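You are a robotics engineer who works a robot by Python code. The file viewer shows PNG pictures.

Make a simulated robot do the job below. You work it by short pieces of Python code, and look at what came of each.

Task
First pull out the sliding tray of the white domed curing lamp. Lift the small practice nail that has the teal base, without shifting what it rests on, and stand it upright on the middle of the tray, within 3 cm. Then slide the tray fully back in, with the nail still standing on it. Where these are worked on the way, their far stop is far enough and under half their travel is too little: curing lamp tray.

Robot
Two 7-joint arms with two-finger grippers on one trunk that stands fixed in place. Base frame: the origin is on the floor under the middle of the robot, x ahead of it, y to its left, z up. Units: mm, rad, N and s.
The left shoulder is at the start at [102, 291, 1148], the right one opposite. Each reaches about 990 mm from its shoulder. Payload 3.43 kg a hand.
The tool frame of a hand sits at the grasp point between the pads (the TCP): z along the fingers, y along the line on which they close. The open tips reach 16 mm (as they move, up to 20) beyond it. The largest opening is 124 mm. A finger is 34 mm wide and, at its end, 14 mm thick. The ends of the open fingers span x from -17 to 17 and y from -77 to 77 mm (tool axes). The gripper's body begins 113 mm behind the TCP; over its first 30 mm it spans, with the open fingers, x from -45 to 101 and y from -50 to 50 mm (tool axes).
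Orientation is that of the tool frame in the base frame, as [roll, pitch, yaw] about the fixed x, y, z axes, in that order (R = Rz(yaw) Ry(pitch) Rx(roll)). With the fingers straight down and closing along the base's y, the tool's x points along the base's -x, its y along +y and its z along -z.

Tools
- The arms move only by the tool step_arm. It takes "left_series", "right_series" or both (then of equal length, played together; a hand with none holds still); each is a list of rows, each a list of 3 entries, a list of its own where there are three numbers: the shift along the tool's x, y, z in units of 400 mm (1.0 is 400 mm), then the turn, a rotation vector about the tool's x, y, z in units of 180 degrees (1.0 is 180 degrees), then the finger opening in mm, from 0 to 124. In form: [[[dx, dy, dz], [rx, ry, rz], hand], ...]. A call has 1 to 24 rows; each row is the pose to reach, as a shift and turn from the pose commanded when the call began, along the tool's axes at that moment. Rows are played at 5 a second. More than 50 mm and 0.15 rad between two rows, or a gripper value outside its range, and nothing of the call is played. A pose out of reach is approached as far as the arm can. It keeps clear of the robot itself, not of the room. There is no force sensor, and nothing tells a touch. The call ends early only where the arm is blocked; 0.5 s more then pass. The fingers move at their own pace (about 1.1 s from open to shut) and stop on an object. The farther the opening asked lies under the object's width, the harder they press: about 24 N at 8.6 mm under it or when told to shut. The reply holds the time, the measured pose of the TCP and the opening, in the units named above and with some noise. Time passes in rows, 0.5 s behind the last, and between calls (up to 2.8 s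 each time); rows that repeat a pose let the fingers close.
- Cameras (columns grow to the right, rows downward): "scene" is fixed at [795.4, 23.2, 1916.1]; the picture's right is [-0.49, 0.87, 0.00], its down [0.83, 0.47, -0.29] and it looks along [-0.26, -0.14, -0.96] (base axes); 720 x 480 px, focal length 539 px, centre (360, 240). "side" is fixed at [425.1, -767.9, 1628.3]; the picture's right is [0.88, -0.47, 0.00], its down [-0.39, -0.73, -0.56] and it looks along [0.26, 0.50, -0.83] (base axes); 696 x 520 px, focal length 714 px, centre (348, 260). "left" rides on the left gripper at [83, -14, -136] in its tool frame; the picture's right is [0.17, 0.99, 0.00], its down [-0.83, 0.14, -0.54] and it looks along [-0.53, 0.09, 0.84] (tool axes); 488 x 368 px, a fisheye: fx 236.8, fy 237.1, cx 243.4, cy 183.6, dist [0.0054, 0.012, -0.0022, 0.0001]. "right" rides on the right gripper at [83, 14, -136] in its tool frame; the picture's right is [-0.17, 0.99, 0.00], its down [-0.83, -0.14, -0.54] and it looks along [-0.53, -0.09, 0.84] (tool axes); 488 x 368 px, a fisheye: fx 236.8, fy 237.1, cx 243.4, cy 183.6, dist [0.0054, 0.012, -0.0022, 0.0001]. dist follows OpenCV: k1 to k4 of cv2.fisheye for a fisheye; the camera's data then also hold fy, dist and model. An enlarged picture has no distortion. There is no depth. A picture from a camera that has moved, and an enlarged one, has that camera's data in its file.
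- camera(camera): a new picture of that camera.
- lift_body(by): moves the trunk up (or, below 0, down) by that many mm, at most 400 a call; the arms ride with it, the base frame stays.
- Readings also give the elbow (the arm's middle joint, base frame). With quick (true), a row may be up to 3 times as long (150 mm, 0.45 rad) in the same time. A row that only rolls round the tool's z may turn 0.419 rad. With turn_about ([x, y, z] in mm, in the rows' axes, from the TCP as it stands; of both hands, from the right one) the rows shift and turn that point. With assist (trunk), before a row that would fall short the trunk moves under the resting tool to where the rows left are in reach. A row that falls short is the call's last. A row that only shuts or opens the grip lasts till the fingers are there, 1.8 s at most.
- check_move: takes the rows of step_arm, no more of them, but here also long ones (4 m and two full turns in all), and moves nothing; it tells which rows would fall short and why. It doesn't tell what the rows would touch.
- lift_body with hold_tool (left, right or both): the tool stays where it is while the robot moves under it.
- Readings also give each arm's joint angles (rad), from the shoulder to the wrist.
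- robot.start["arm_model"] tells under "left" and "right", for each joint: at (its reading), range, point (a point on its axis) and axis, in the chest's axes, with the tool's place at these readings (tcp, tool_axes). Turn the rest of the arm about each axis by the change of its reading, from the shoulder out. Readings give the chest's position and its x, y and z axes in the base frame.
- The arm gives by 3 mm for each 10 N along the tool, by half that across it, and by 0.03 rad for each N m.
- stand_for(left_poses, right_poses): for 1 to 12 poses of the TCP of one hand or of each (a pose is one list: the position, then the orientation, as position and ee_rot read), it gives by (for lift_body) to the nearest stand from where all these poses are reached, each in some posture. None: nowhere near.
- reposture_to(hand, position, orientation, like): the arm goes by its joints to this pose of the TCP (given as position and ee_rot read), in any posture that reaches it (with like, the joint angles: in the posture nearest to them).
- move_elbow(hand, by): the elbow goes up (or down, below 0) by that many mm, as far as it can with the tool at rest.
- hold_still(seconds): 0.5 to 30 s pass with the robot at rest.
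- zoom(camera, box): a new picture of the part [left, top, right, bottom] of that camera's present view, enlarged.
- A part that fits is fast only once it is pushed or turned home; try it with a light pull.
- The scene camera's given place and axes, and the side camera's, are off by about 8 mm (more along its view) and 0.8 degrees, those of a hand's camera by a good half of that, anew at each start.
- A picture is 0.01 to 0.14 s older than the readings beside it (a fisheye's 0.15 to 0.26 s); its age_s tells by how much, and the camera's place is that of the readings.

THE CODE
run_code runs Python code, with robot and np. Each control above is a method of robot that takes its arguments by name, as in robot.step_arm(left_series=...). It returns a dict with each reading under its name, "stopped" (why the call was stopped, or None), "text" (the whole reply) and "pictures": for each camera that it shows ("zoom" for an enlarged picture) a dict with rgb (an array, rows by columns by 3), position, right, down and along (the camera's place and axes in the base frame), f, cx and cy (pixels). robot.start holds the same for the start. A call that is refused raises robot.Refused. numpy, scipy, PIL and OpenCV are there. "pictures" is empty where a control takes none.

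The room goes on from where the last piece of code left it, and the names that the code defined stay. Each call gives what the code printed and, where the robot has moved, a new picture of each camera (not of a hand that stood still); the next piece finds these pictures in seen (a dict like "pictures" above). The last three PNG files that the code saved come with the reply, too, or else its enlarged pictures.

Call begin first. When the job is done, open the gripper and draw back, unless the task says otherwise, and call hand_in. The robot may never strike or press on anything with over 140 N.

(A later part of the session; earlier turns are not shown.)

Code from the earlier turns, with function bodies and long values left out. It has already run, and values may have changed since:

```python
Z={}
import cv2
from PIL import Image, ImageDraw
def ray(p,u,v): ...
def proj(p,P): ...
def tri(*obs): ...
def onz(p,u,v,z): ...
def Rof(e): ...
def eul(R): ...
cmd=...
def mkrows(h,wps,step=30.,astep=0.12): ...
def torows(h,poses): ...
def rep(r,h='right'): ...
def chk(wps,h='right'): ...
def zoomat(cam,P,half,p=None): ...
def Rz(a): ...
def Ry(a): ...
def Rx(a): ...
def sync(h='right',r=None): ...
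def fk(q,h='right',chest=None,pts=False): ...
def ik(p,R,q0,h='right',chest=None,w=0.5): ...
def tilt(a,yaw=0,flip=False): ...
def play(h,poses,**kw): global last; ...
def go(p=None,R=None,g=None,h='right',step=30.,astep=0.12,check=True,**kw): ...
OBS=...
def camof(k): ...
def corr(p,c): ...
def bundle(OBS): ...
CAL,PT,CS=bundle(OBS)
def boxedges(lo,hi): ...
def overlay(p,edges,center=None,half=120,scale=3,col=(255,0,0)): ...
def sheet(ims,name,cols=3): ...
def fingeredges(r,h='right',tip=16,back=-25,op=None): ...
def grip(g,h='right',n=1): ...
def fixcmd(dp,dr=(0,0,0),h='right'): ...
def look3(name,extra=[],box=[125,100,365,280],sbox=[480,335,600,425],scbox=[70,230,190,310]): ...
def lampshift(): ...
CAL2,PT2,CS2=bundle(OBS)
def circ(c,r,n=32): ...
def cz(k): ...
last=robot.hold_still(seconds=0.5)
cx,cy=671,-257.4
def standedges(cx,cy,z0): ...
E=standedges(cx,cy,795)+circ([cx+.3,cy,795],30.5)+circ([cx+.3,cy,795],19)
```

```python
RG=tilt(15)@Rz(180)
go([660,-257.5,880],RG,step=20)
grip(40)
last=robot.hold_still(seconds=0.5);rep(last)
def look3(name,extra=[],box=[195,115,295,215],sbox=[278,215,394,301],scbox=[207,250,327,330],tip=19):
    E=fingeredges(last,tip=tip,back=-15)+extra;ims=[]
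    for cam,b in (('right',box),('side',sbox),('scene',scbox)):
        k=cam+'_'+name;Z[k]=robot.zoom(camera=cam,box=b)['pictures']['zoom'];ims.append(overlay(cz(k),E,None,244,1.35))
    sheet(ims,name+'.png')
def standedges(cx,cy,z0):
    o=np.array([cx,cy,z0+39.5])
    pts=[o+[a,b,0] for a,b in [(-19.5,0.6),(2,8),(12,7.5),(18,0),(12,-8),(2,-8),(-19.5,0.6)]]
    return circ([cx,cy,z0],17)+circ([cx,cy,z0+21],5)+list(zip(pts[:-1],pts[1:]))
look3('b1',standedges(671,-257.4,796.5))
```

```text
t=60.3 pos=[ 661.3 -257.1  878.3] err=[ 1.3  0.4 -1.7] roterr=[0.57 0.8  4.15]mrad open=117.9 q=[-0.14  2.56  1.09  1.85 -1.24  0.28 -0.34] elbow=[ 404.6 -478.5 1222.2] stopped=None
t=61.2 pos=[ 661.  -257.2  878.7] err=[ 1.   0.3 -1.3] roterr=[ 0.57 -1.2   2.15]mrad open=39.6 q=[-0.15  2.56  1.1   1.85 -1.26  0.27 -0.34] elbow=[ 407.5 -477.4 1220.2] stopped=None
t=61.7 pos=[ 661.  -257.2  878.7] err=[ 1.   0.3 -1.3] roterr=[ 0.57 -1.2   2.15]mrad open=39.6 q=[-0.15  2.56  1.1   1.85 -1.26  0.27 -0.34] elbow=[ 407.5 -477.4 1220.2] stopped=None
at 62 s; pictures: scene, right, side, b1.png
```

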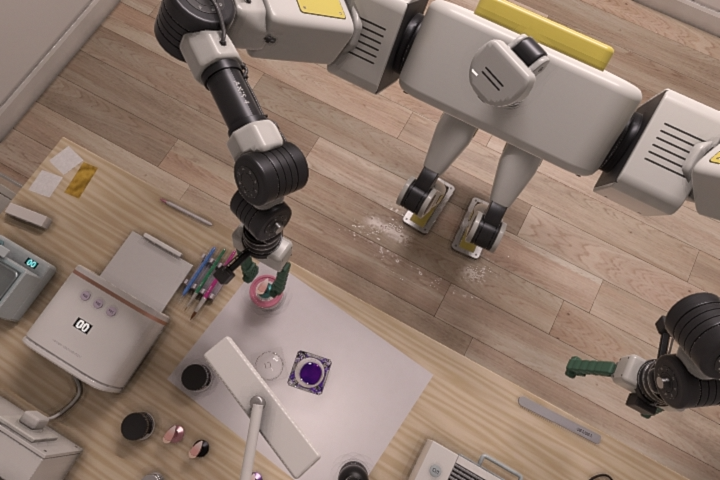

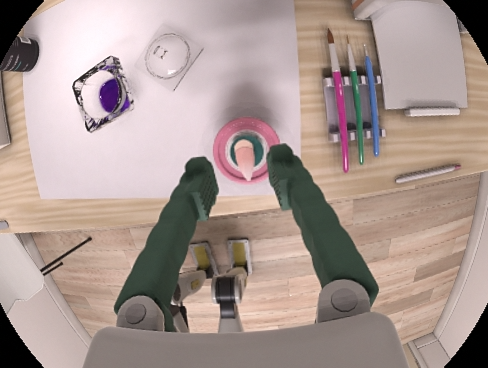

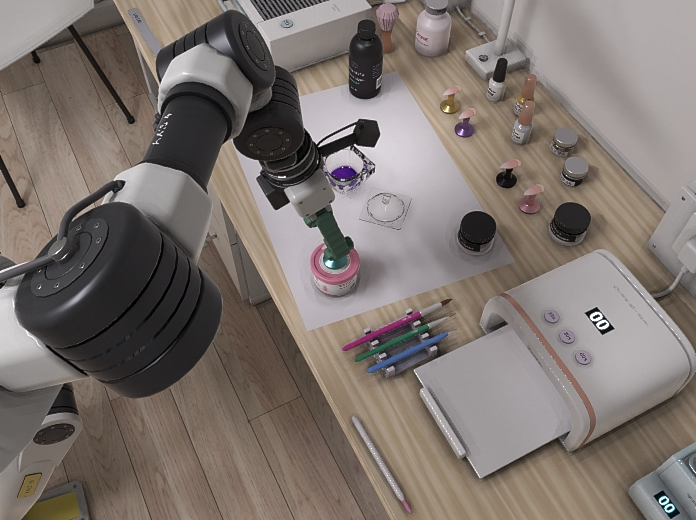

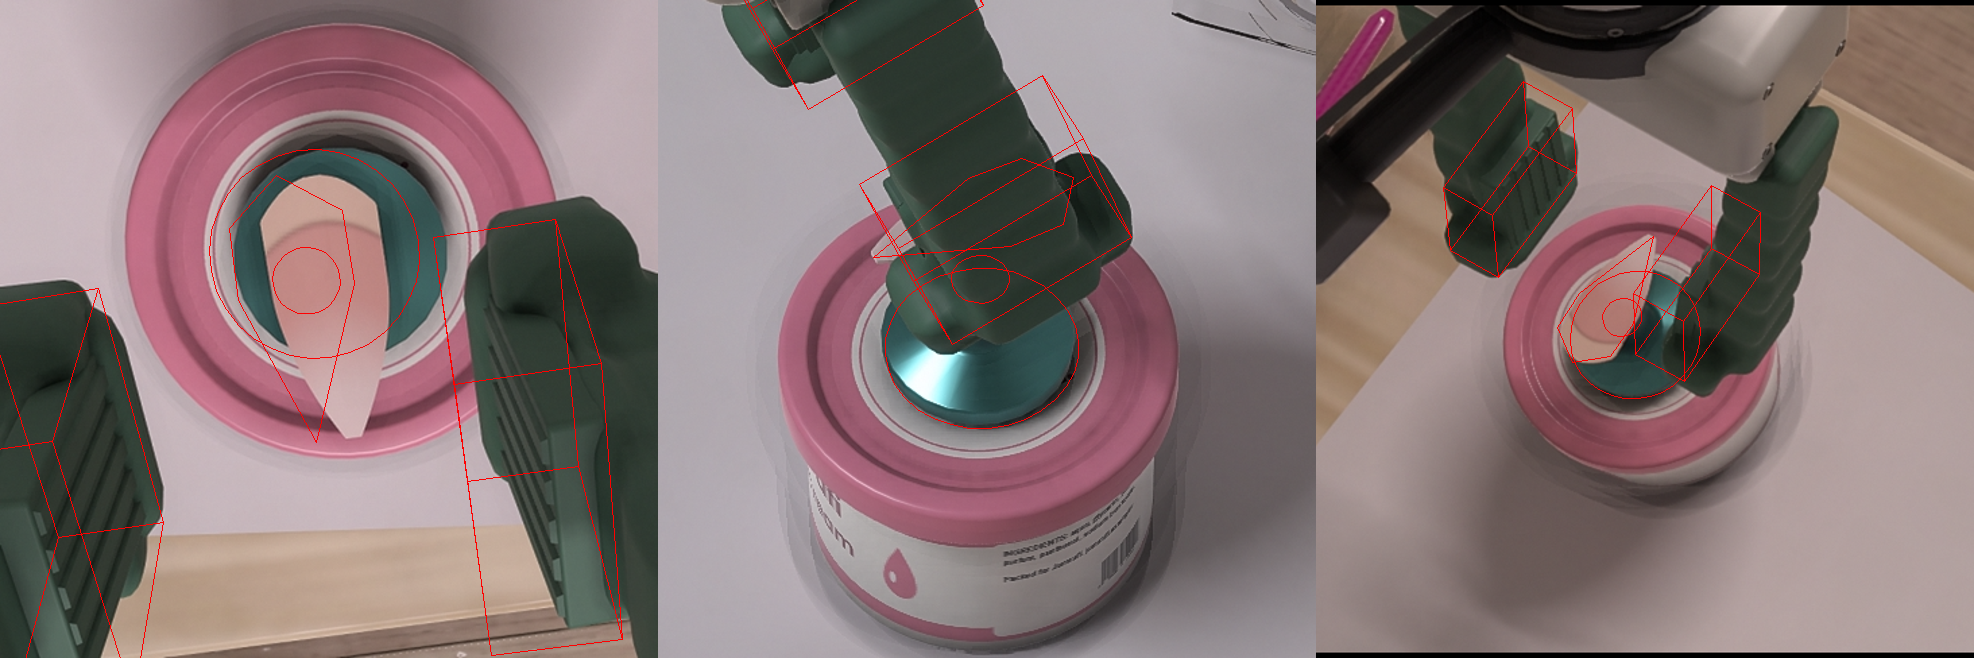

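```python
go([667,-259,850],step=12)
go([668,-259,839],step=6)
last=robot.hold_still(seconds=0.5);rep(last)
def cz(k): return corr(Z[k],CAL[camof(k)])
look3('b2',standedges(670.8,-258,798.5))
```

```text
t=62.7 pos=[ 668.5 -257.7  850.5] err=[1.5 1.3 0.5] roterr=[0.57 0.8  2.15]mrad open=39.6 q=[-0.2   2.56  1.07  1.85 -1.21  0.22 -0.34] elbow=[ 416.2 -480.  1207.5] stopped=None
t=63.5 pos=[ 669.4 -257.6  838.7] err=[ 1.4  1.4 -0.3] roterr=[ 0.57 -1.2   2.15]mrad open=39.6 q=[-0.22  2.56  1.06  1.85 -1.2   0.2  -0.33] elbow=[ 417.5 -477.7 1199.3] stopped=None
t=64.0 pos=[ 669.4 -257.4  838.7] err=[ 1.4  1.6 -0.3] roterr=[ 0.57 -1.2   2.15]mrad open=39.6 q=[-0.22  2.56  1.06  1.85 -1.2   0.2  -0.33] elbow=[ 417.5 -477.7 1199.3] stopped=None
at 64 s; pictures: scene, right, side, b2.png
```

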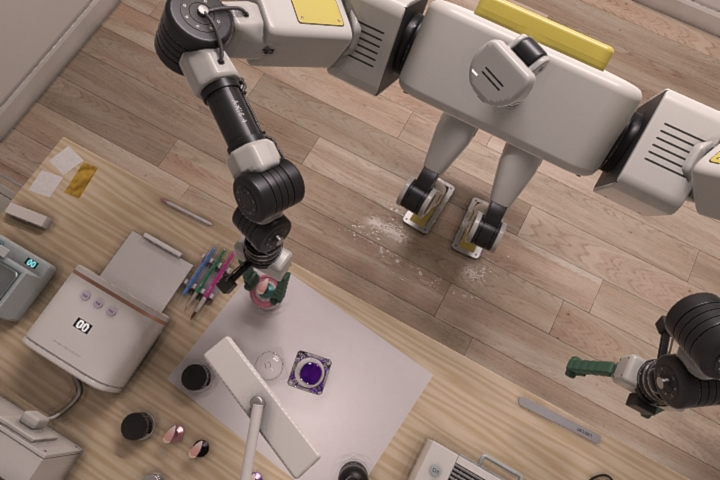

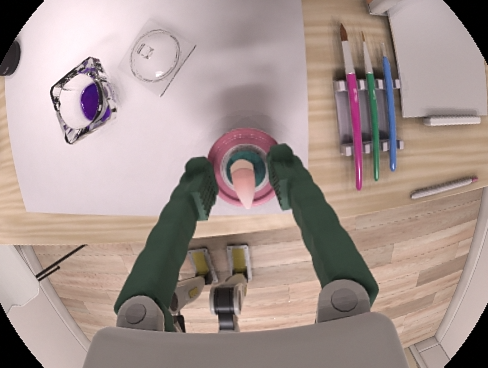

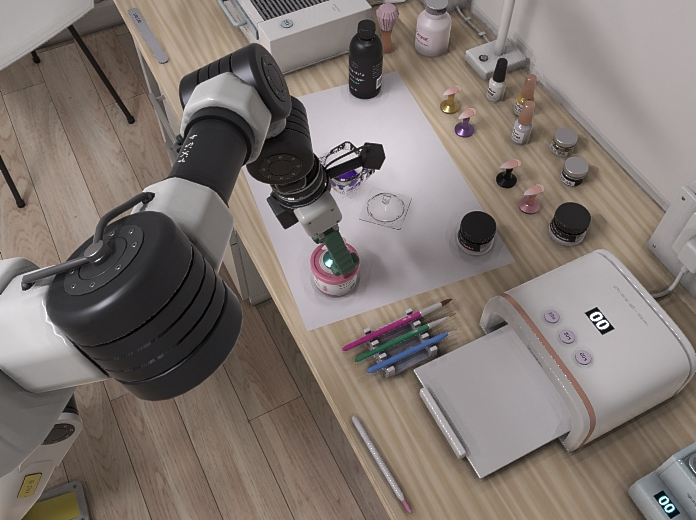

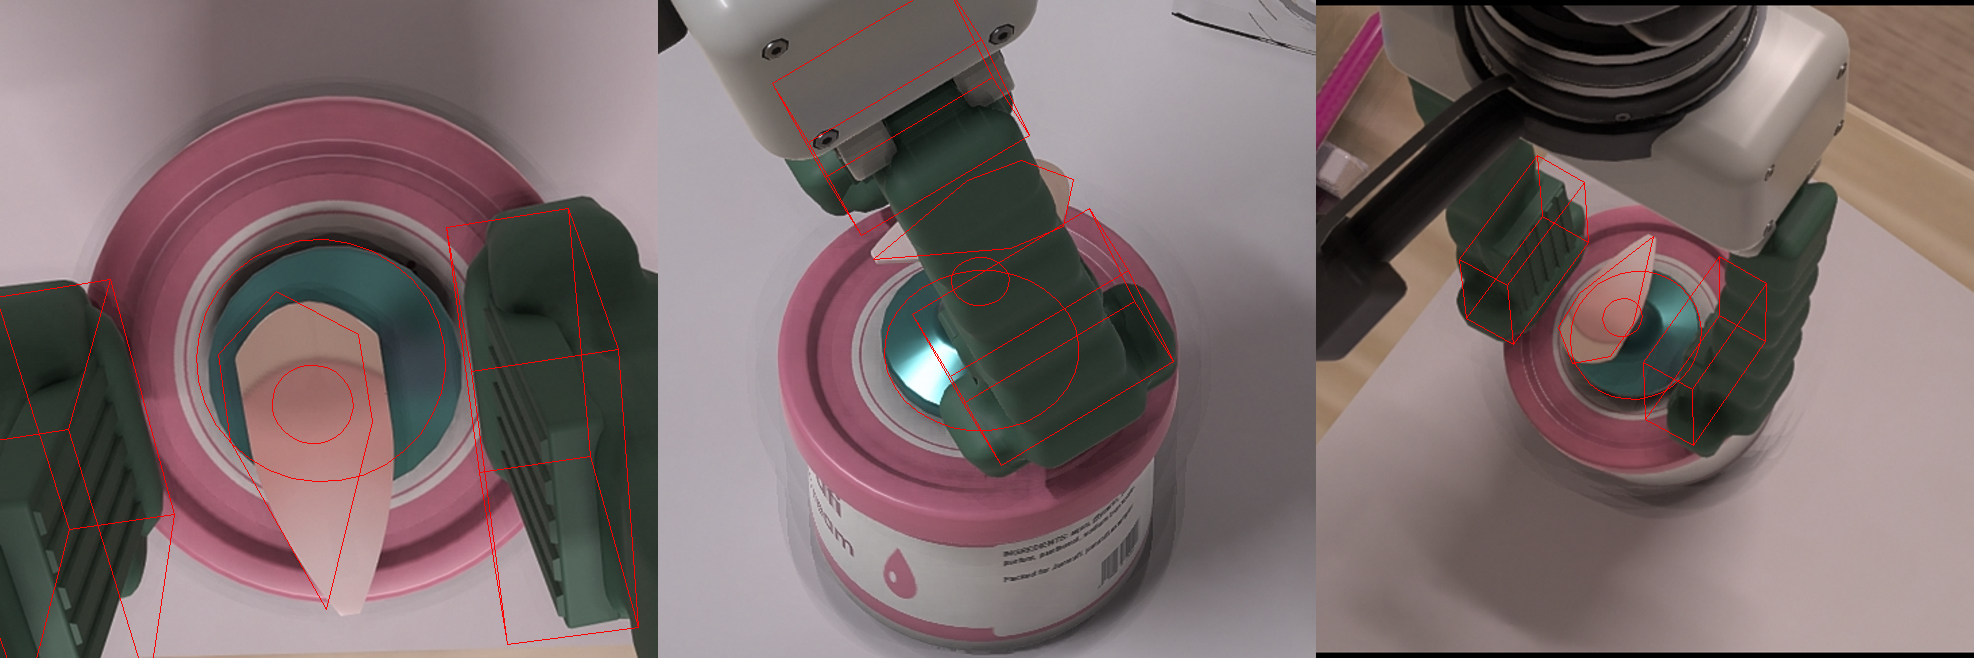

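```python
go([668,-260.5,839],step=6)
grip(28);grip(20)
last=robot.hold_still(seconds=0.5);rep(last)
look3('b3',[],box=[205,135,285,215])
sheet([Image.fromarray(Z[k]['rgb']).resize((Z[k]['rgb'].shape[1]*3//2,Z[k]['rgb'].shape[0]*3//2),Image.BICUBIC).crop((0 if k[0]=='r' else 170,0,732 if k[0]=='r' else 902,732)) for k in ['right_b3','scene_b3']],'b3.png',2)
```

```text
t=64.5 pos=[ 668.2 -258.1  837.4] err=[ 0.2  2.4 -1.6] roterr=[ 1.54 -2.2   2.41]mrad open=39.6 q=[-0.22  2.56  1.06  1.86 -1.2   0.2  -0.33] elbow=[ 418.4 -479.7 1200.4] stopped=None
t=65.1 pos=[ 668.7 -257.8  837.6] err=[ 0.7  2.7 -1.4] roterr=[ 0.57 -1.2   0.15]mrad open=27.6 q=[-0.22  2.56  1.06  1.85 -1.2   0.2  -0.34] elbow=[ 418.4 -479.7 1200.4] stopped=None
t=65.7 pos=[ 668.7 -257.9  837.6] err=[ 0.7  2.6 -1.4] roterr=[ 0.57 -1.2   1.15]mrad open=19.3 q=[-0.22  2.56  1.06  1.85 -1.2   0.2  -0.34] elbow=[ 418.4 -479.7 1200.4] stopped=None
t=66.2 pos=[ 668.7 -257.9  837.6] err=[ 0.7  2.6 -1.4] roterr=[ 0.57 -1.2   1.15]mrad open=19.3 q=[-0.22  2.56  1.06  1.85 -1.2   0.2  -0.34] elbow=[ 418.4 -479.7 1200.4] stopped=None
at 66 s; pictures: scene, right, side, b3.png
```

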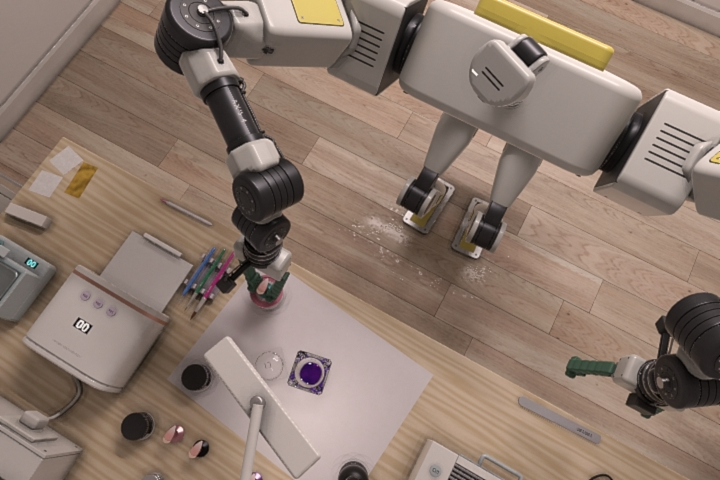

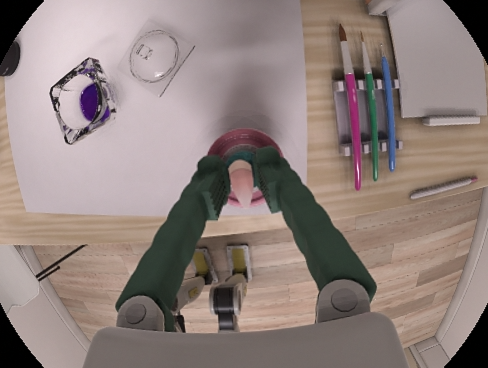

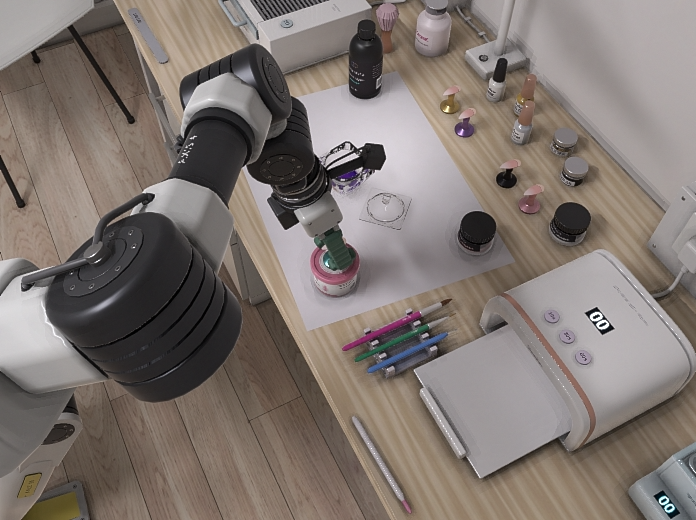

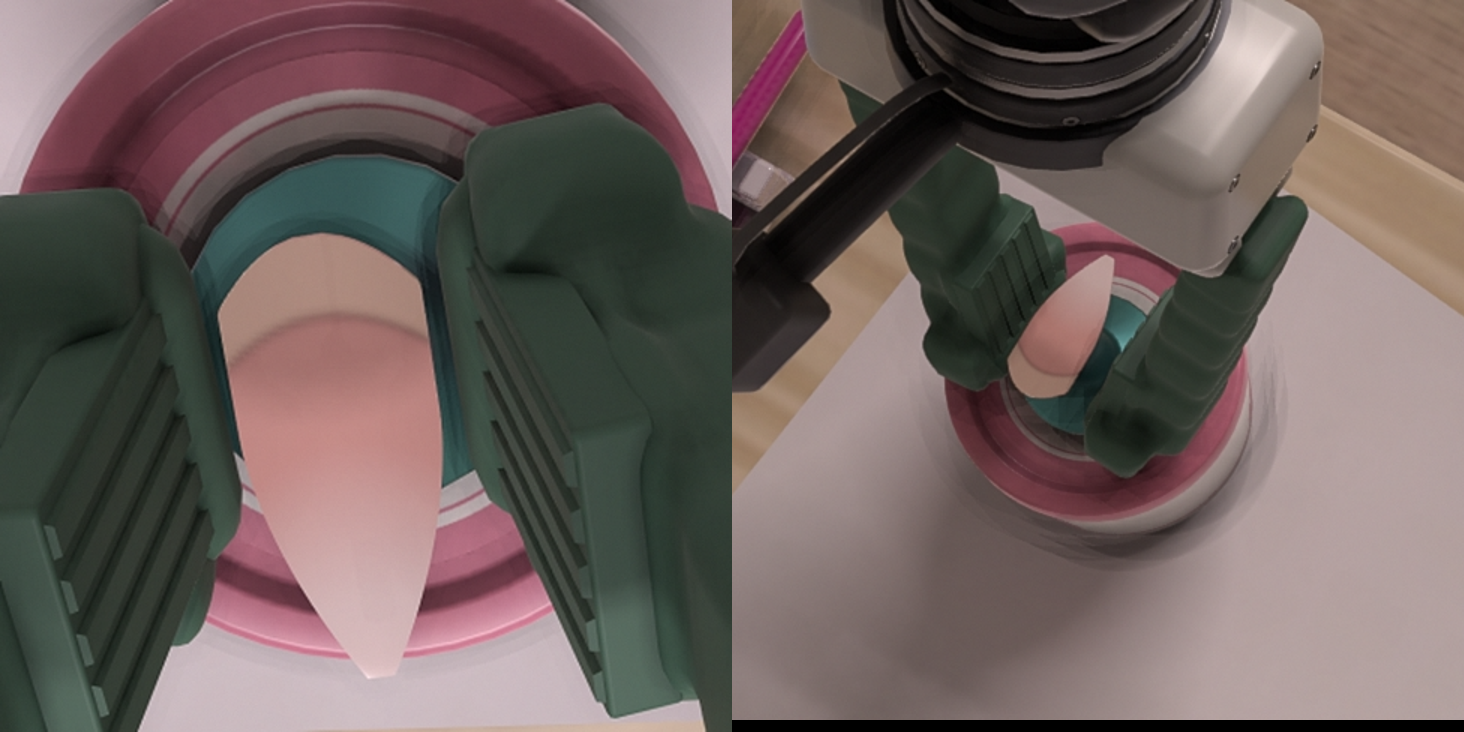

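```python
def raw3(name,box=[205,135,285,215],sbox=[278,215,394,301],scbox=[207,250,327,330]):
    ims=[]
    for cam,b in (('right',box),('side',sbox),('scene',scbox)):
        k=cam+'_'+name;Z[k]=robot.zoom(camera=cam,box=b)['pictures']['zoom'];ims.append(overlay(Z[k],[],None,244,1.35))
    sheet(ims,name+'.png')
for g in [16,12.5,9,5.5]:
    grip(g)
    if last['right_opening']-g>3: break
last=robot.hold_still(seconds=0.5);rep(last)
raw3('b4')
```

```text
t=66.8 pos=[ 668.7 -257.9  837.6] err=[ 0.7  2.6 -1.4] roterr=[ 0.57 -1.2   1.15]mrad open=15.6 q=[-0.22  2.56  1.06  1.85 -1.2   0.2  -0.34] elbow=[ 418.4 -479.7 1200.4] stopped=None
t=67.4 pos=[ 668.7 -257.9  837.6] err=[ 0.7  2.6 -1.4] roterr=[ 0.57 -1.2   1.15]mrad open=12.8 q=[-0.22  2.56  1.06  1.85 -1.2   0.2  -0.34] elbow=[ 418.4 -479.7 1200.4] stopped=None
t=68.4 pos=[ 668.7 -257.9  837.5] err=[ 0.7  2.6 -1.5] roterr=[ 0.57 -1.2   1.15]mrad open=10.6 q=[-0.22  2.56  1.06  1.85 -1.2   0.2  -0.34] elbow=[ 418.4 -479.7 1200.4] stopped=None
t=69.2 pos=[ 668.7 -257.9  837.5] err=[ 0.7  2.6 -1.5] roterr=[ 0.57 -1.2   1.15]mrad open=10.6 q=[-0.22  2.56  1.06  1.85 -1.2   0.2  -0.34] elbow=[ 418.4 -479.7 1200.4] stopped=None
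t=69.8 pos=[ 669.3 -259.4  838.6] err=[ 1.3  1.1 -0.4] roterr=[ 0.57 -1.2   1.15]mrad open=10.6 q=[-0.22  2.56  1.06  1.85 -1.2   0.2  -0.34] elbow=[ 418.4 -479.7 1200.4] stopped=None
at 70 s; pictures: scene, right, side, b4.png
```

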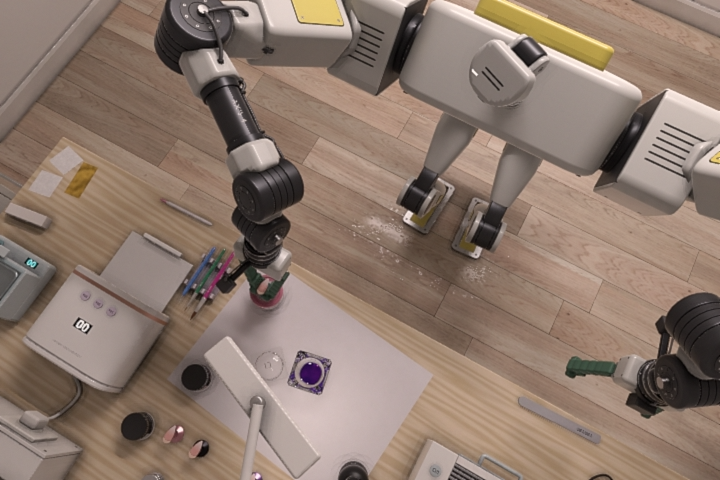

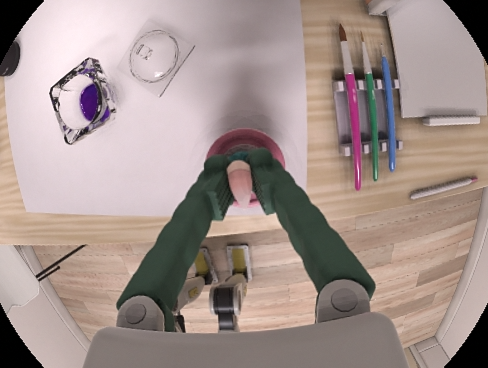

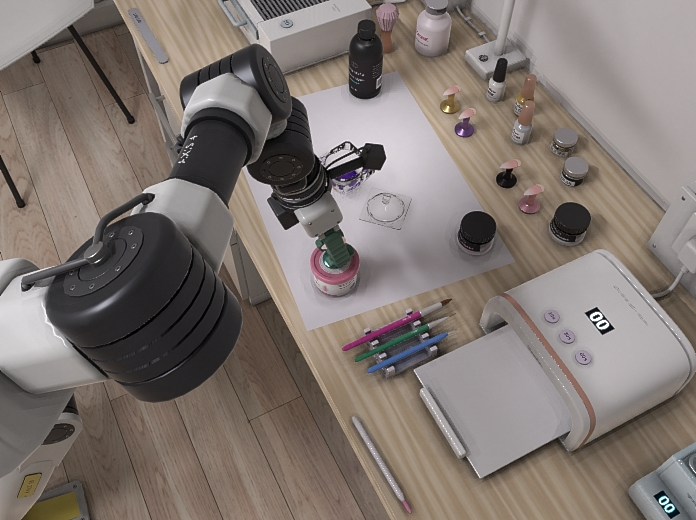

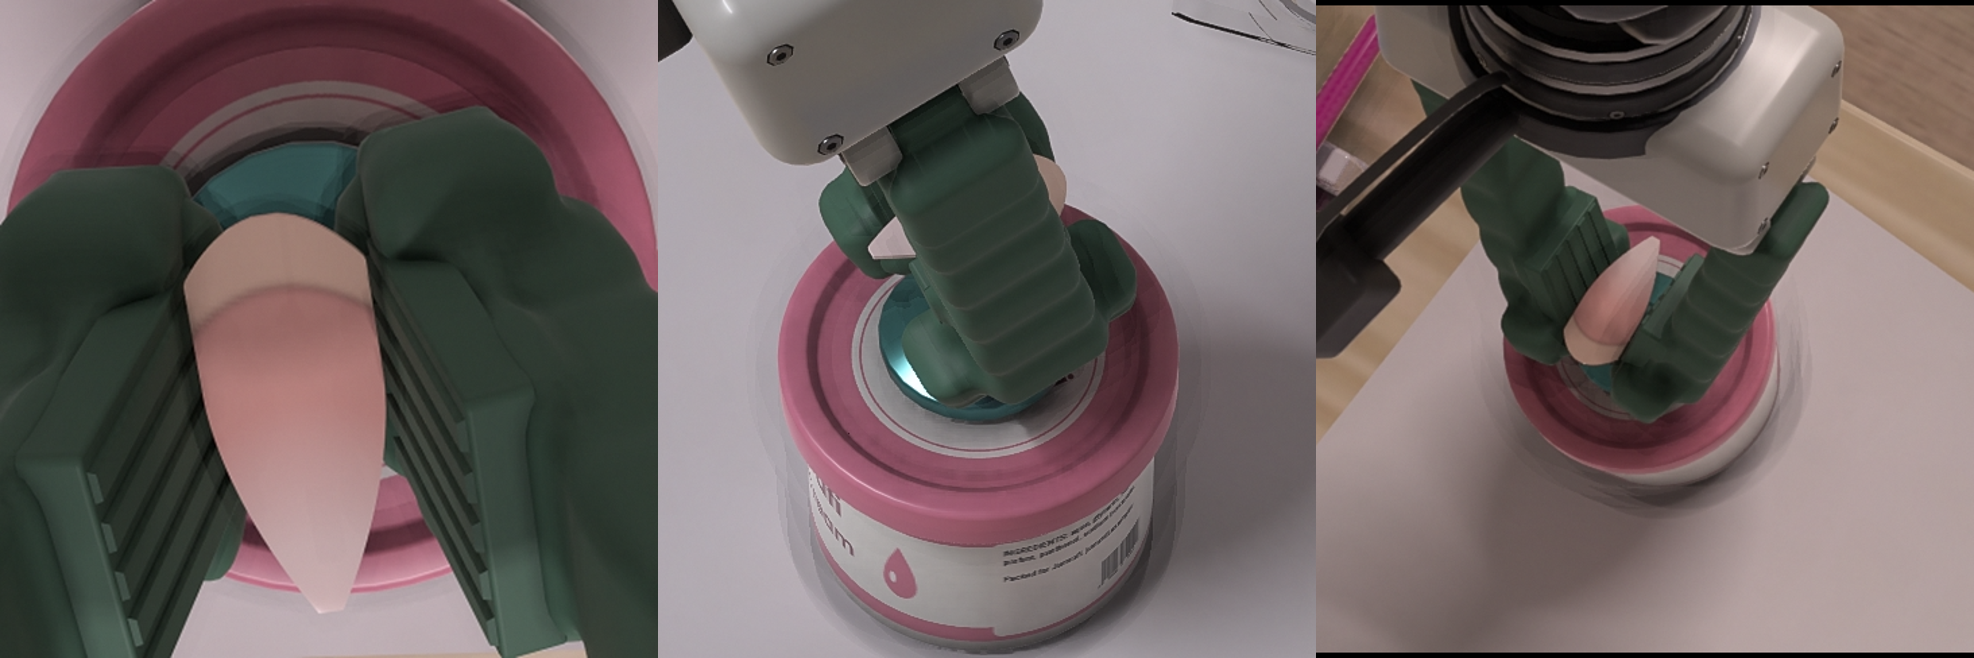

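```python
GRASP=dict(cmd=cmd['right'][0].copy(),meas=np.array([669,-258.6,838.0]))
go([668,-260.5,849],step=3)
go([668,-260.5,870],step=7)
last=robot.hold_still(seconds=0.7);rep(last)
raw3('b5',sbox=[275,200,391,286])
```

```text
t=71.0 pos=[ 668.8 -259.3  849.7] err=[0.8 1.2 0.7] roterr=[ 1.54 -2.2  -0.59]mrad open=10.6 q=[-0.2   2.56  1.06  1.85 -1.2   0.22 -0.34] elbow=[ 414.5 -477.9 1204.9] stopped=None
t=71.9 pos=[ 668.  -260.5  870.5] err=[0.  0.  0.5] roterr=[ 0.57 -0.2   1.15]mrad open=10.6 q=[-0.17  2.56  1.09  1.83 -1.24  0.26 -0.36] elbow=[ 409.6 -478.4 1214.5] stopped=None
t=72.6 pos=[ 668.2 -260.7  870.5] err=[ 0.2 -0.2  0.5] roterr=[ 0.57 -0.2   1.15]mrad open=10.6 q=[-0.17  2.56  1.09  1.83 -1.24  0.26 -0.36] elbow=[ 409.6 -478.4 1214.5] stopped=None
at 73 s; pictures: scene, right, side, b5.png
```

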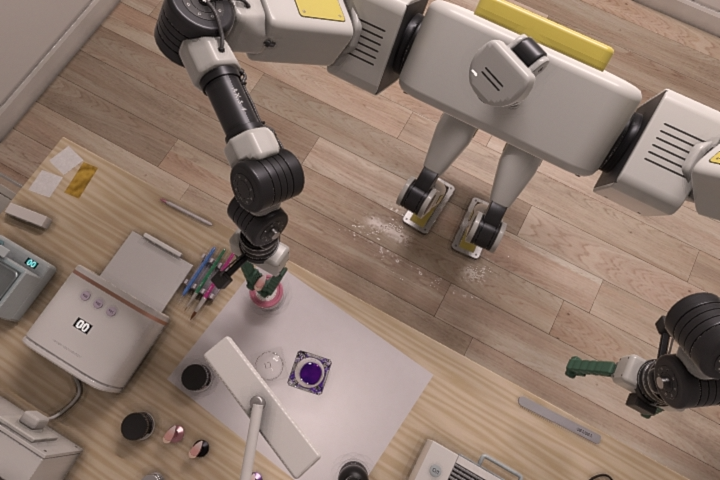

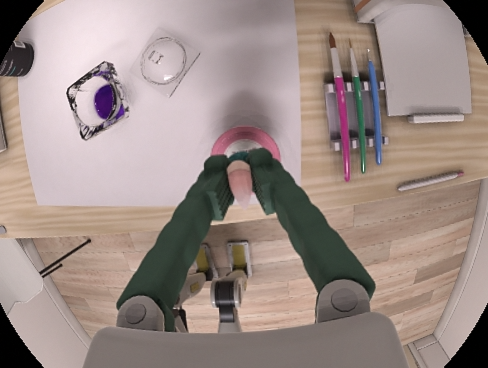

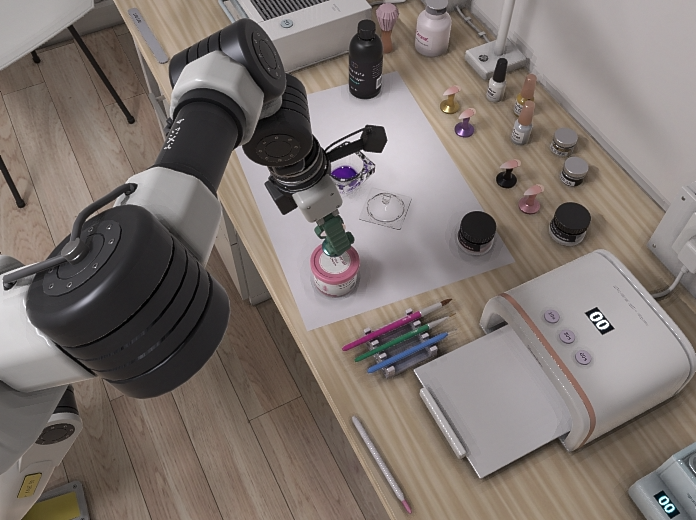

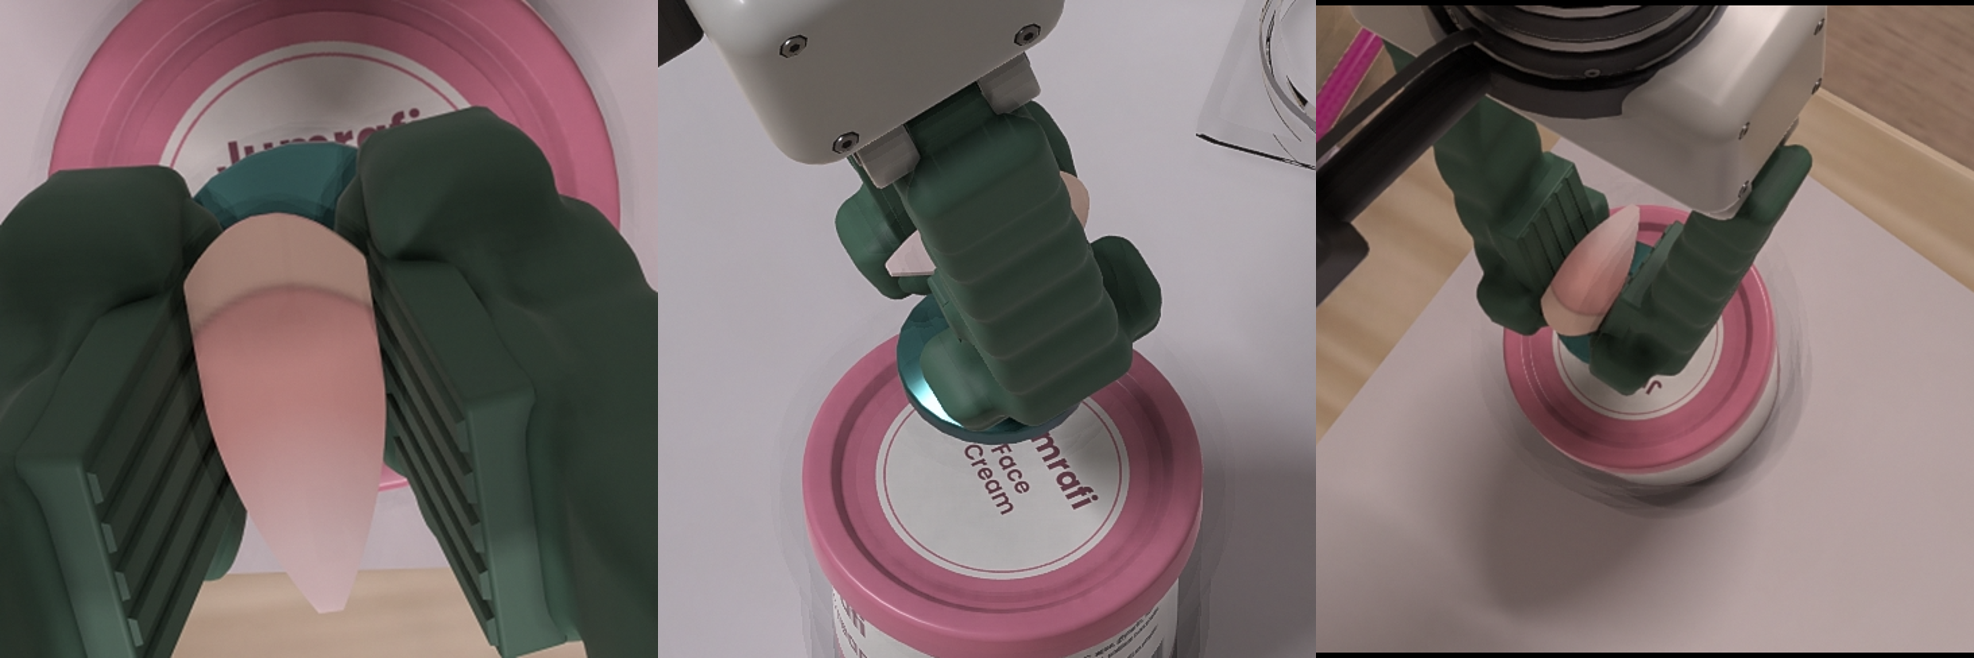

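```python
go([675,-300,875],step=15)
go([745,-523,870],step=22)
go([779,-523.5,830],step=12)
last=robot.hold_still(seconds=0.7);rep(last)
Z['side_lid']=robot.zoom(camera='side',box=[278,220,394,306])['pictures']['zoom']
Z['scene_lid']=robot.zoom(camera='scene',box=[210,250,330,330])['pictures']['zoom']
raw3('c1',sbox=[440,330,556,416],scbox=[70,235,190,315])
sheet([Image.fromarray(Z['side_lid']['rgb']).crop((220,130,470,380)).resize((750,750),Image.BICUBIC),Image.fromarray(Z['scene_lid']['rgb']).crop((215,120,465,370)).resize((750,750),Image.BICUBIC)],'lid.png',2)
```

```text
t=73.6 pos=[ 674.2 -301.3  875.3] err=[-0.8 -1.3  0.3] roterr=[ 2.5  -0.2   1.67]mrad open=10.6 q=[-0.14  2.49  1.04  1.81 -1.24  0.27 -0.46] elbow=[ 395.5 -502.  1212.5] stopped=None
t=76.4 pos=[ 744.5 -524.   870.4] err=[-0.5 -1.   0.4] roterr=[0.57 0.8  1.15]mrad open=10.6 q=[-0.17  2.36  0.83  1.26 -1.22  0.41 -1.13] elbow=[ 377.6 -546.5 1177.9] stopped=None
t=77.9 pos=[ 778.9 -524.3  830. ] err=[-0.1 -0.8  0. ] roterr=[0.57 0.8  1.15]mrad open=10.6 q=[-0.29  2.43  0.81  1.13 -1.13  0.43 -1.14] elbow=[ 408.8 -525.4 1157.1] stopped=None
t=78.6 pos=[ 779.  -524.2  829.6] err=[ 0.  -0.7 -0.4] roterr=[ 2.5  -3.2   0.68]mrad open=10.6 q=[-0.29  2.43  0.81  1.13 -1.13  0.43 -1.14] elbow=[ 406.5 -526.6 1156.1] stopped=None
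at 79 s; pictures: scene, right, side, c1.png, lid.png
```

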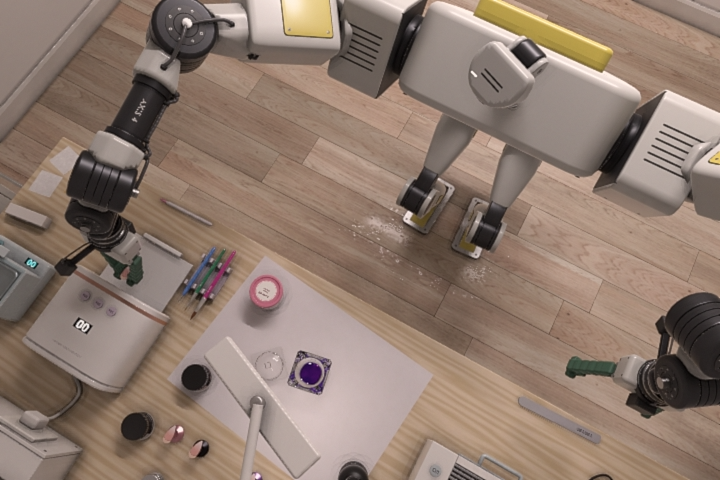

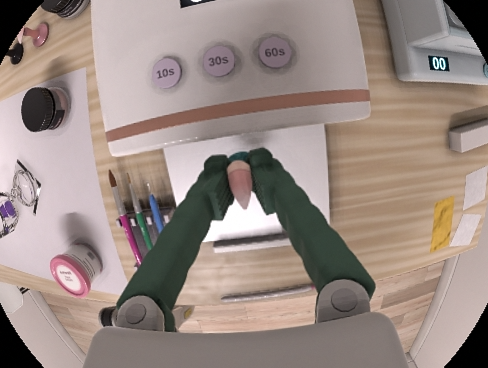

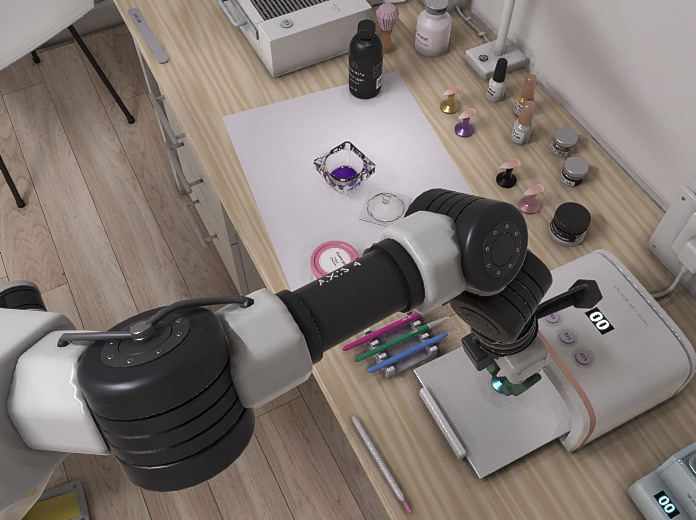

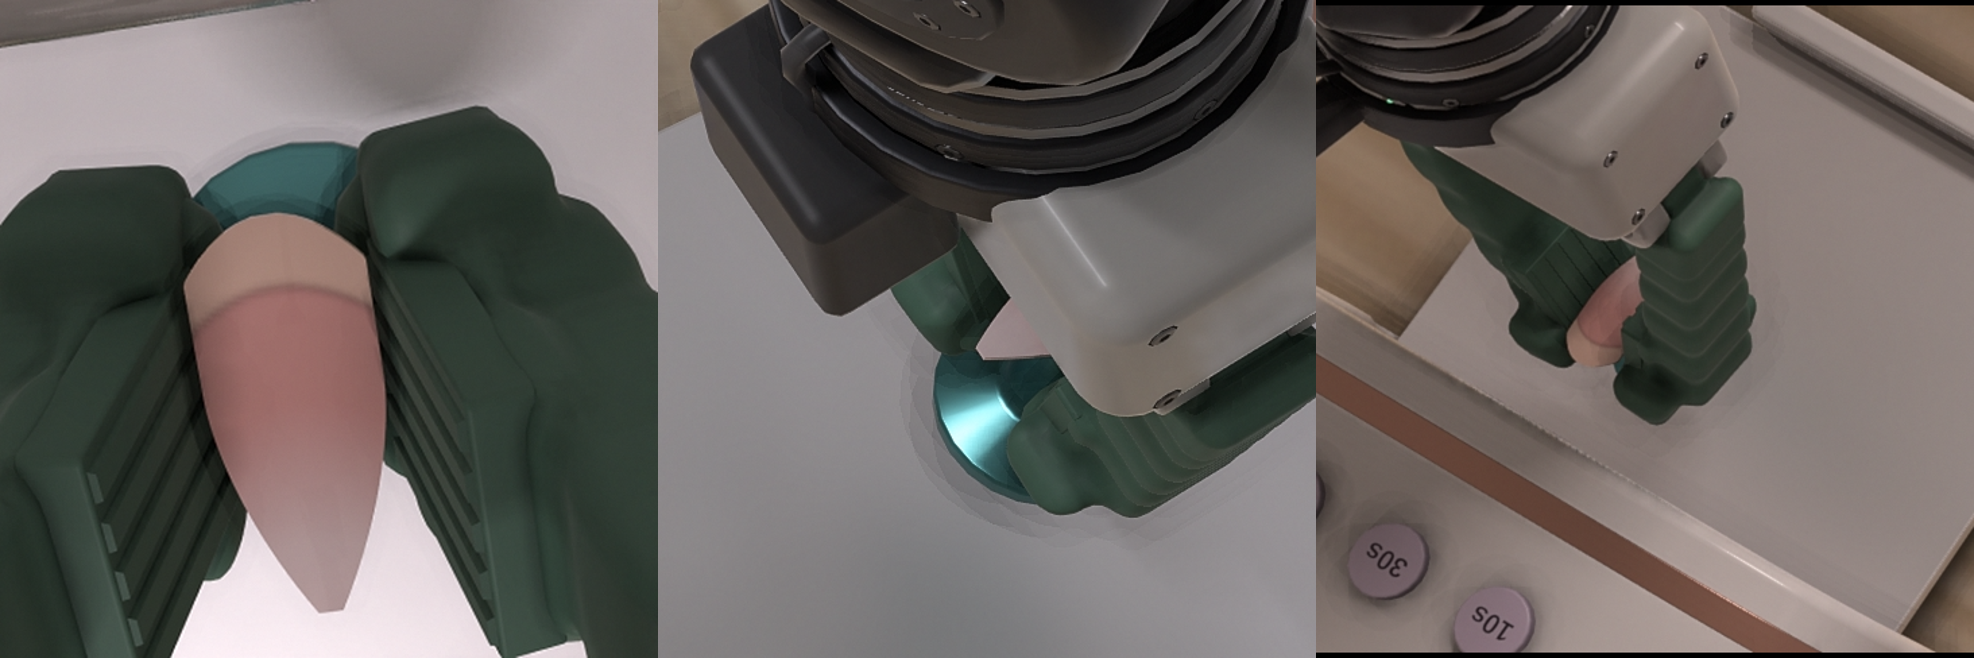

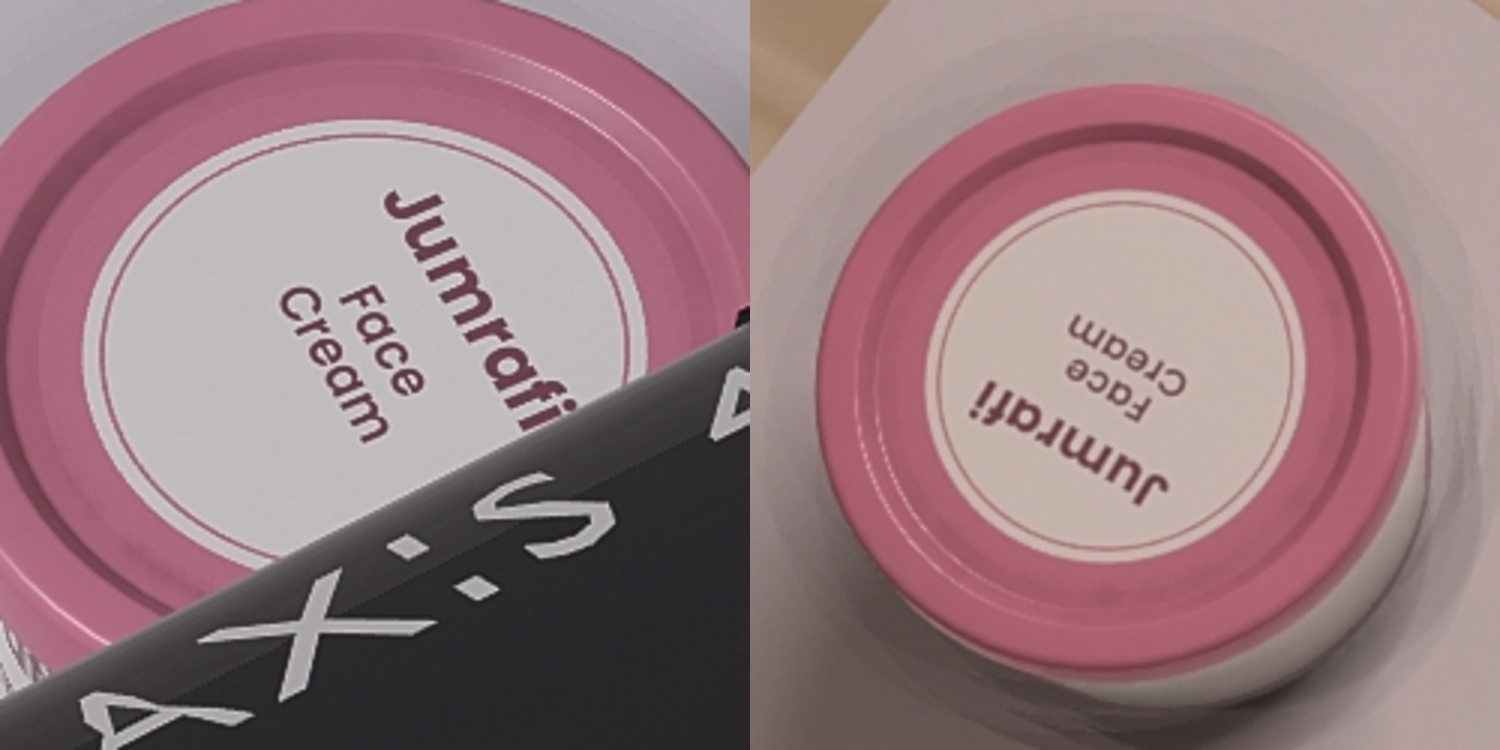

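```python
for a,b in [((437,197),(383,503)),((375,288),(390,420)),((408,381),(328,370))]:
    print(tri((cz('side_lid'),220+a[0]/3,130+a[1]/3),(cz('scene_lid'),215+b[0]/3,120+b[1]/3)))
print('tray R',tri((cz('side_t1'),272,488),(cz('scene_t1'),319,70)))
print('tray R0',tri((cz('side_lamp'),329,455),(cz('scene_lamp'),338,91)),'L0',tri((cz('side_lamp'),132,177),(cz('scene_lamp'),550,215)))
go([779,-523,803],step=7)
last=robot.hold_still(seconds=0.5);rep(last)
raw3('c2',sbox=[445,345,561,431],scbox=[70,235,190,315])
```

```text
(array([ 682.29, -247.36,  797.88]), array([0.29, 0.29]))
(array([ 673.82, -252.26,  797.08]), array([0.13, 0.13]))
(array([ 672.19, -261.63,  797.38]), array([0.02, 0.02]))
tray R (array([ 696.38, -603.5 ,  757.  ]), array([0.61, 0.61]))
tray R0 (array([ 818.48, -606.55,  756.24]), array([0.11, 0.11])) L0 (array([ 818.31, -441.64,  755.81]), array([0.23, 0.23]))
t=79.7 pos=[ 780.1 -523.   802.7] err=[ 1.1  0.  -0.3] roterr=[ 0.57 -3.2   0.15]mrad open=10.6 q=[-0.33  2.42  0.81  1.15 -1.08  0.41 -1.12] elbow=[ 408.5 -528.2 1143.8] stopped=None
t=80.2 pos=[ 780.  -523.   802.7] err=[ 1.   0.  -0.3] roterr=[ 2.5  -3.2   0.68]mrad open=10.6 q=[-0.33  2.42  0.81  1.15 -1.08  0.41 -1.11] elbow=[ 408.5 -528.2 1143.8] stopped=None
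at 80 s; pictures: scene, right, side, c2.png
```

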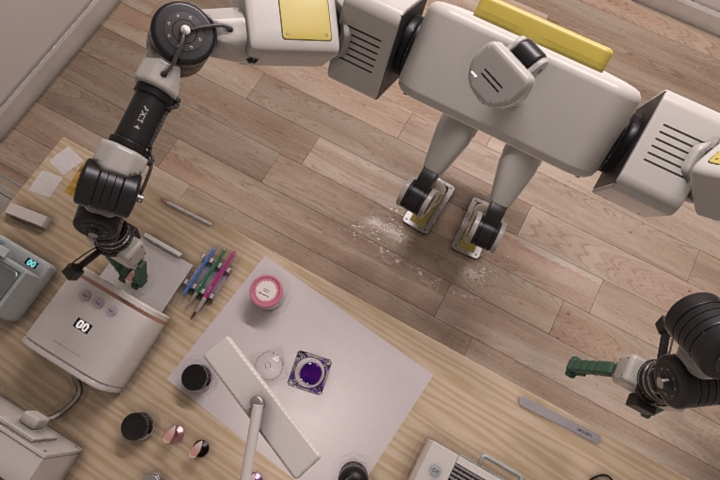

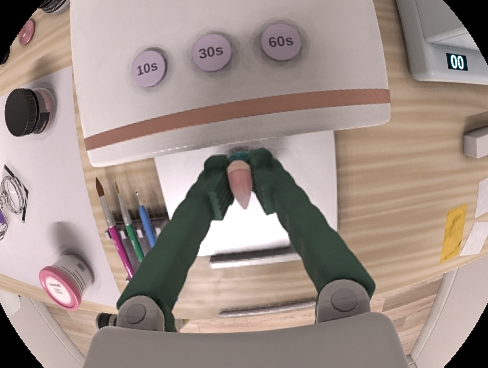

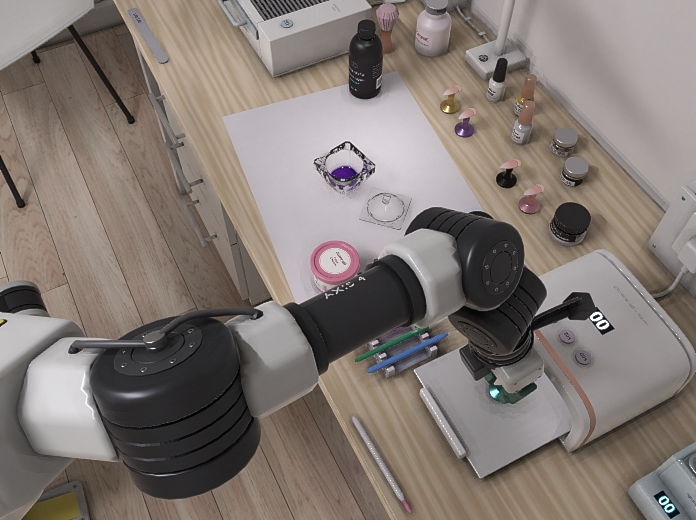

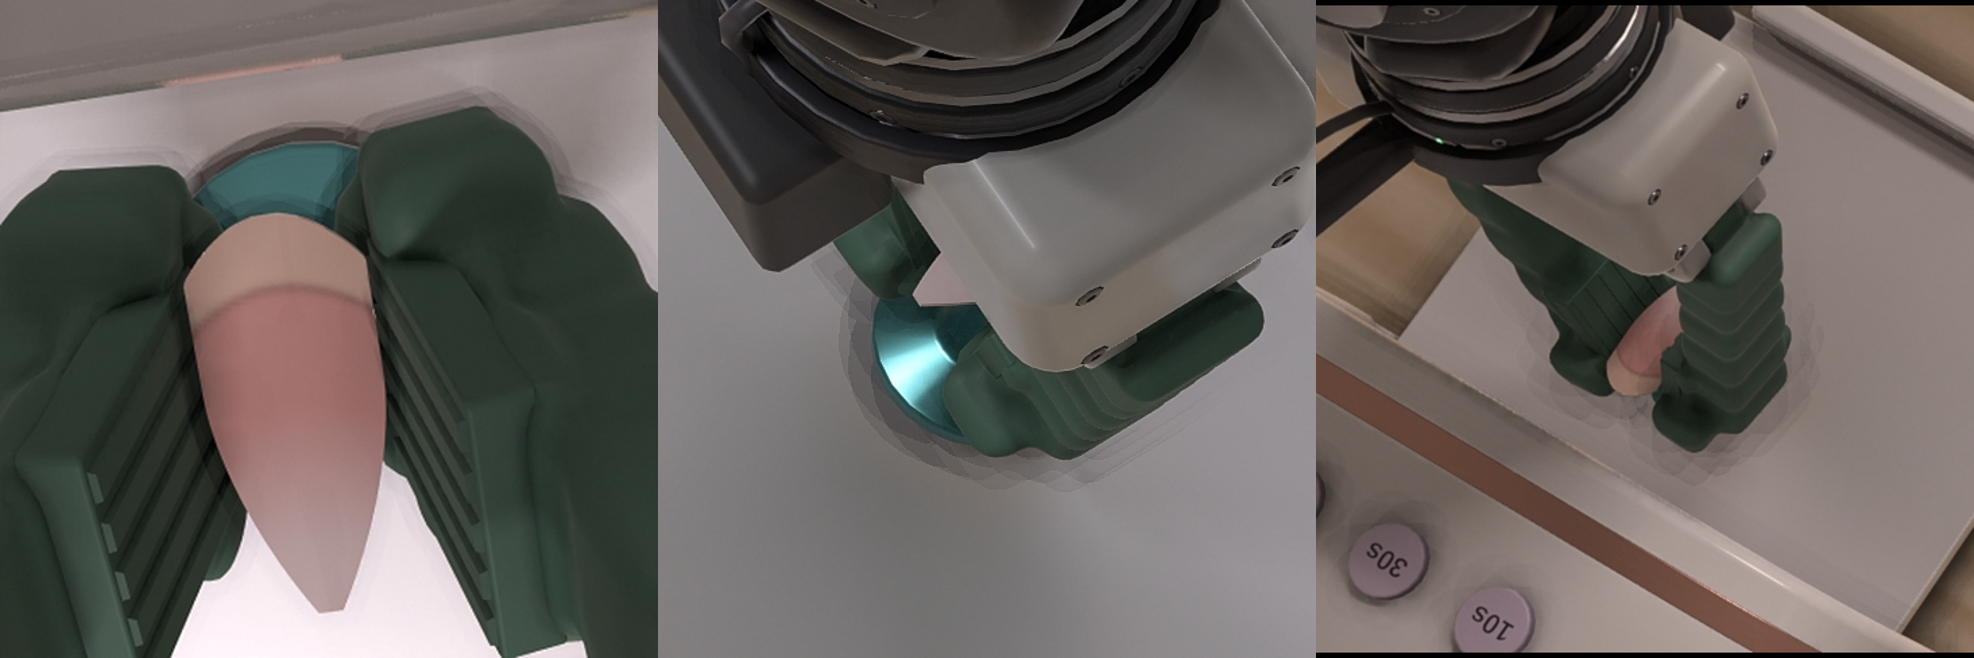

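```python
def track(ref,img,t):
    g0=cv2.cvtColor(ref,cv2.COLOR_RGB2GRAY).astype(np.float32);g1=cv2.cvtColor(img,cv2.COLOR_RGB2GRAY).astype(np.float32)
    m=cv2.matchTemplate(g1,g0[t[1]:t[3],t[0]:t[2]],cv2.TM_CCOEFF_NORMED);_,mx,_,(x,y)=cv2.minMaxLoc(m)
    sx=0.5*(m[y,x-1]-m[y,x+1])/(m[y,x-1]-2*m[y,x]+m[y,x+1]);sy=0.5*(m[y-1,x]-m[y+1,x])/(m[y-1,x]-2*m[y,x]+m[y+1,x])
    return np.array([x+sx-t[0],y+sy-t[1]]),round(mx,2)
ref=Z['side_c2']['rgb']
P0=np.array([782,-523,762.]);print('px per mm down',proj(cz('side_c2'),P0-[0,0,1])-proj(cz('side_c2'),P0))
ims=[]
for z in [799.5,797.5,796]:
    go([779,-523,z],step=3)
    last=robot.hold_still(seconds=0.5)
    im=robot.zoom(camera='side',box=[445,345,561,431])['pictures']['zoom']['rgb']
    print(z,last['right_position'],last['right_opening'],'disc',track(ref,im,(268,250,312,320)),'body',track(ref,im,(405,220,465,295)))
    ims.append(Image.fromarray(im).crop((200,180,440,420)).resize((600,600),Image.BICUBIC))
sheet(ims,'d.png')
raw3('c3',sbox=[445,345,561,431],scbox=[70,235,190,315])
```

```text
px per mm down [-0.82  1.87]
t=80.9 pos=[ 779.4 -521.8  799.5] err=[0.4 1.2 0. ] roterr=[ 2.5  -1.2   1.67]mrad open=10.6 q=[-0.33  2.41  0.81  1.15 -1.08  0.4  -1.11] elbow=[ 412.9 -529.5 1140.1] stopped=None
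799.5 [779.4, -521.8, 799.5] 10.6 disc (array([-2.83,  6.77], dtype=float32), 1.0) body (array([-3.44,  8.  ], dtype=float32), 0.97)
t=82.1 pos=[ 779.9 -523.7  798.9] err=[ 0.9 -0.7  1.4] roterr=[ 2.5  -1.2   1.67]mrad open=10.6 q=[-0.33  2.41  0.81  1.15 -1.07  0.4  -1.11] elbow=[ 412.7 -531.  1143.6] stopped=None
797.5 [780.0, -523.4, 798.9] 10.6 disc (array([-3.02, 12.05], dtype=float32), 1.0) body (array([-4.39, 14.75], dtype=float32), 0.98)
t=83.3 pos=[ 779.8 -523.3  798.1] err=[ 0.8 -0.3  2.1] roterr=[ 1.54 -3.2   0.41]mrad open=10.6 q=[-0.34  2.41  0.81  1.16 -1.07  0.4  -1.11] elbow=[ 410.1 -530.4 1139.2] stopped=None
796 [779.7, -523.3, 798.1] 10.6 disc (array([-3.68, 16.73], dtype=float32), 0.99) body (array([-5.03, 21.1 ], dtype=float32), 0.97)
at 84 s; pictures: scene, right, side, d.png, c3.png
```

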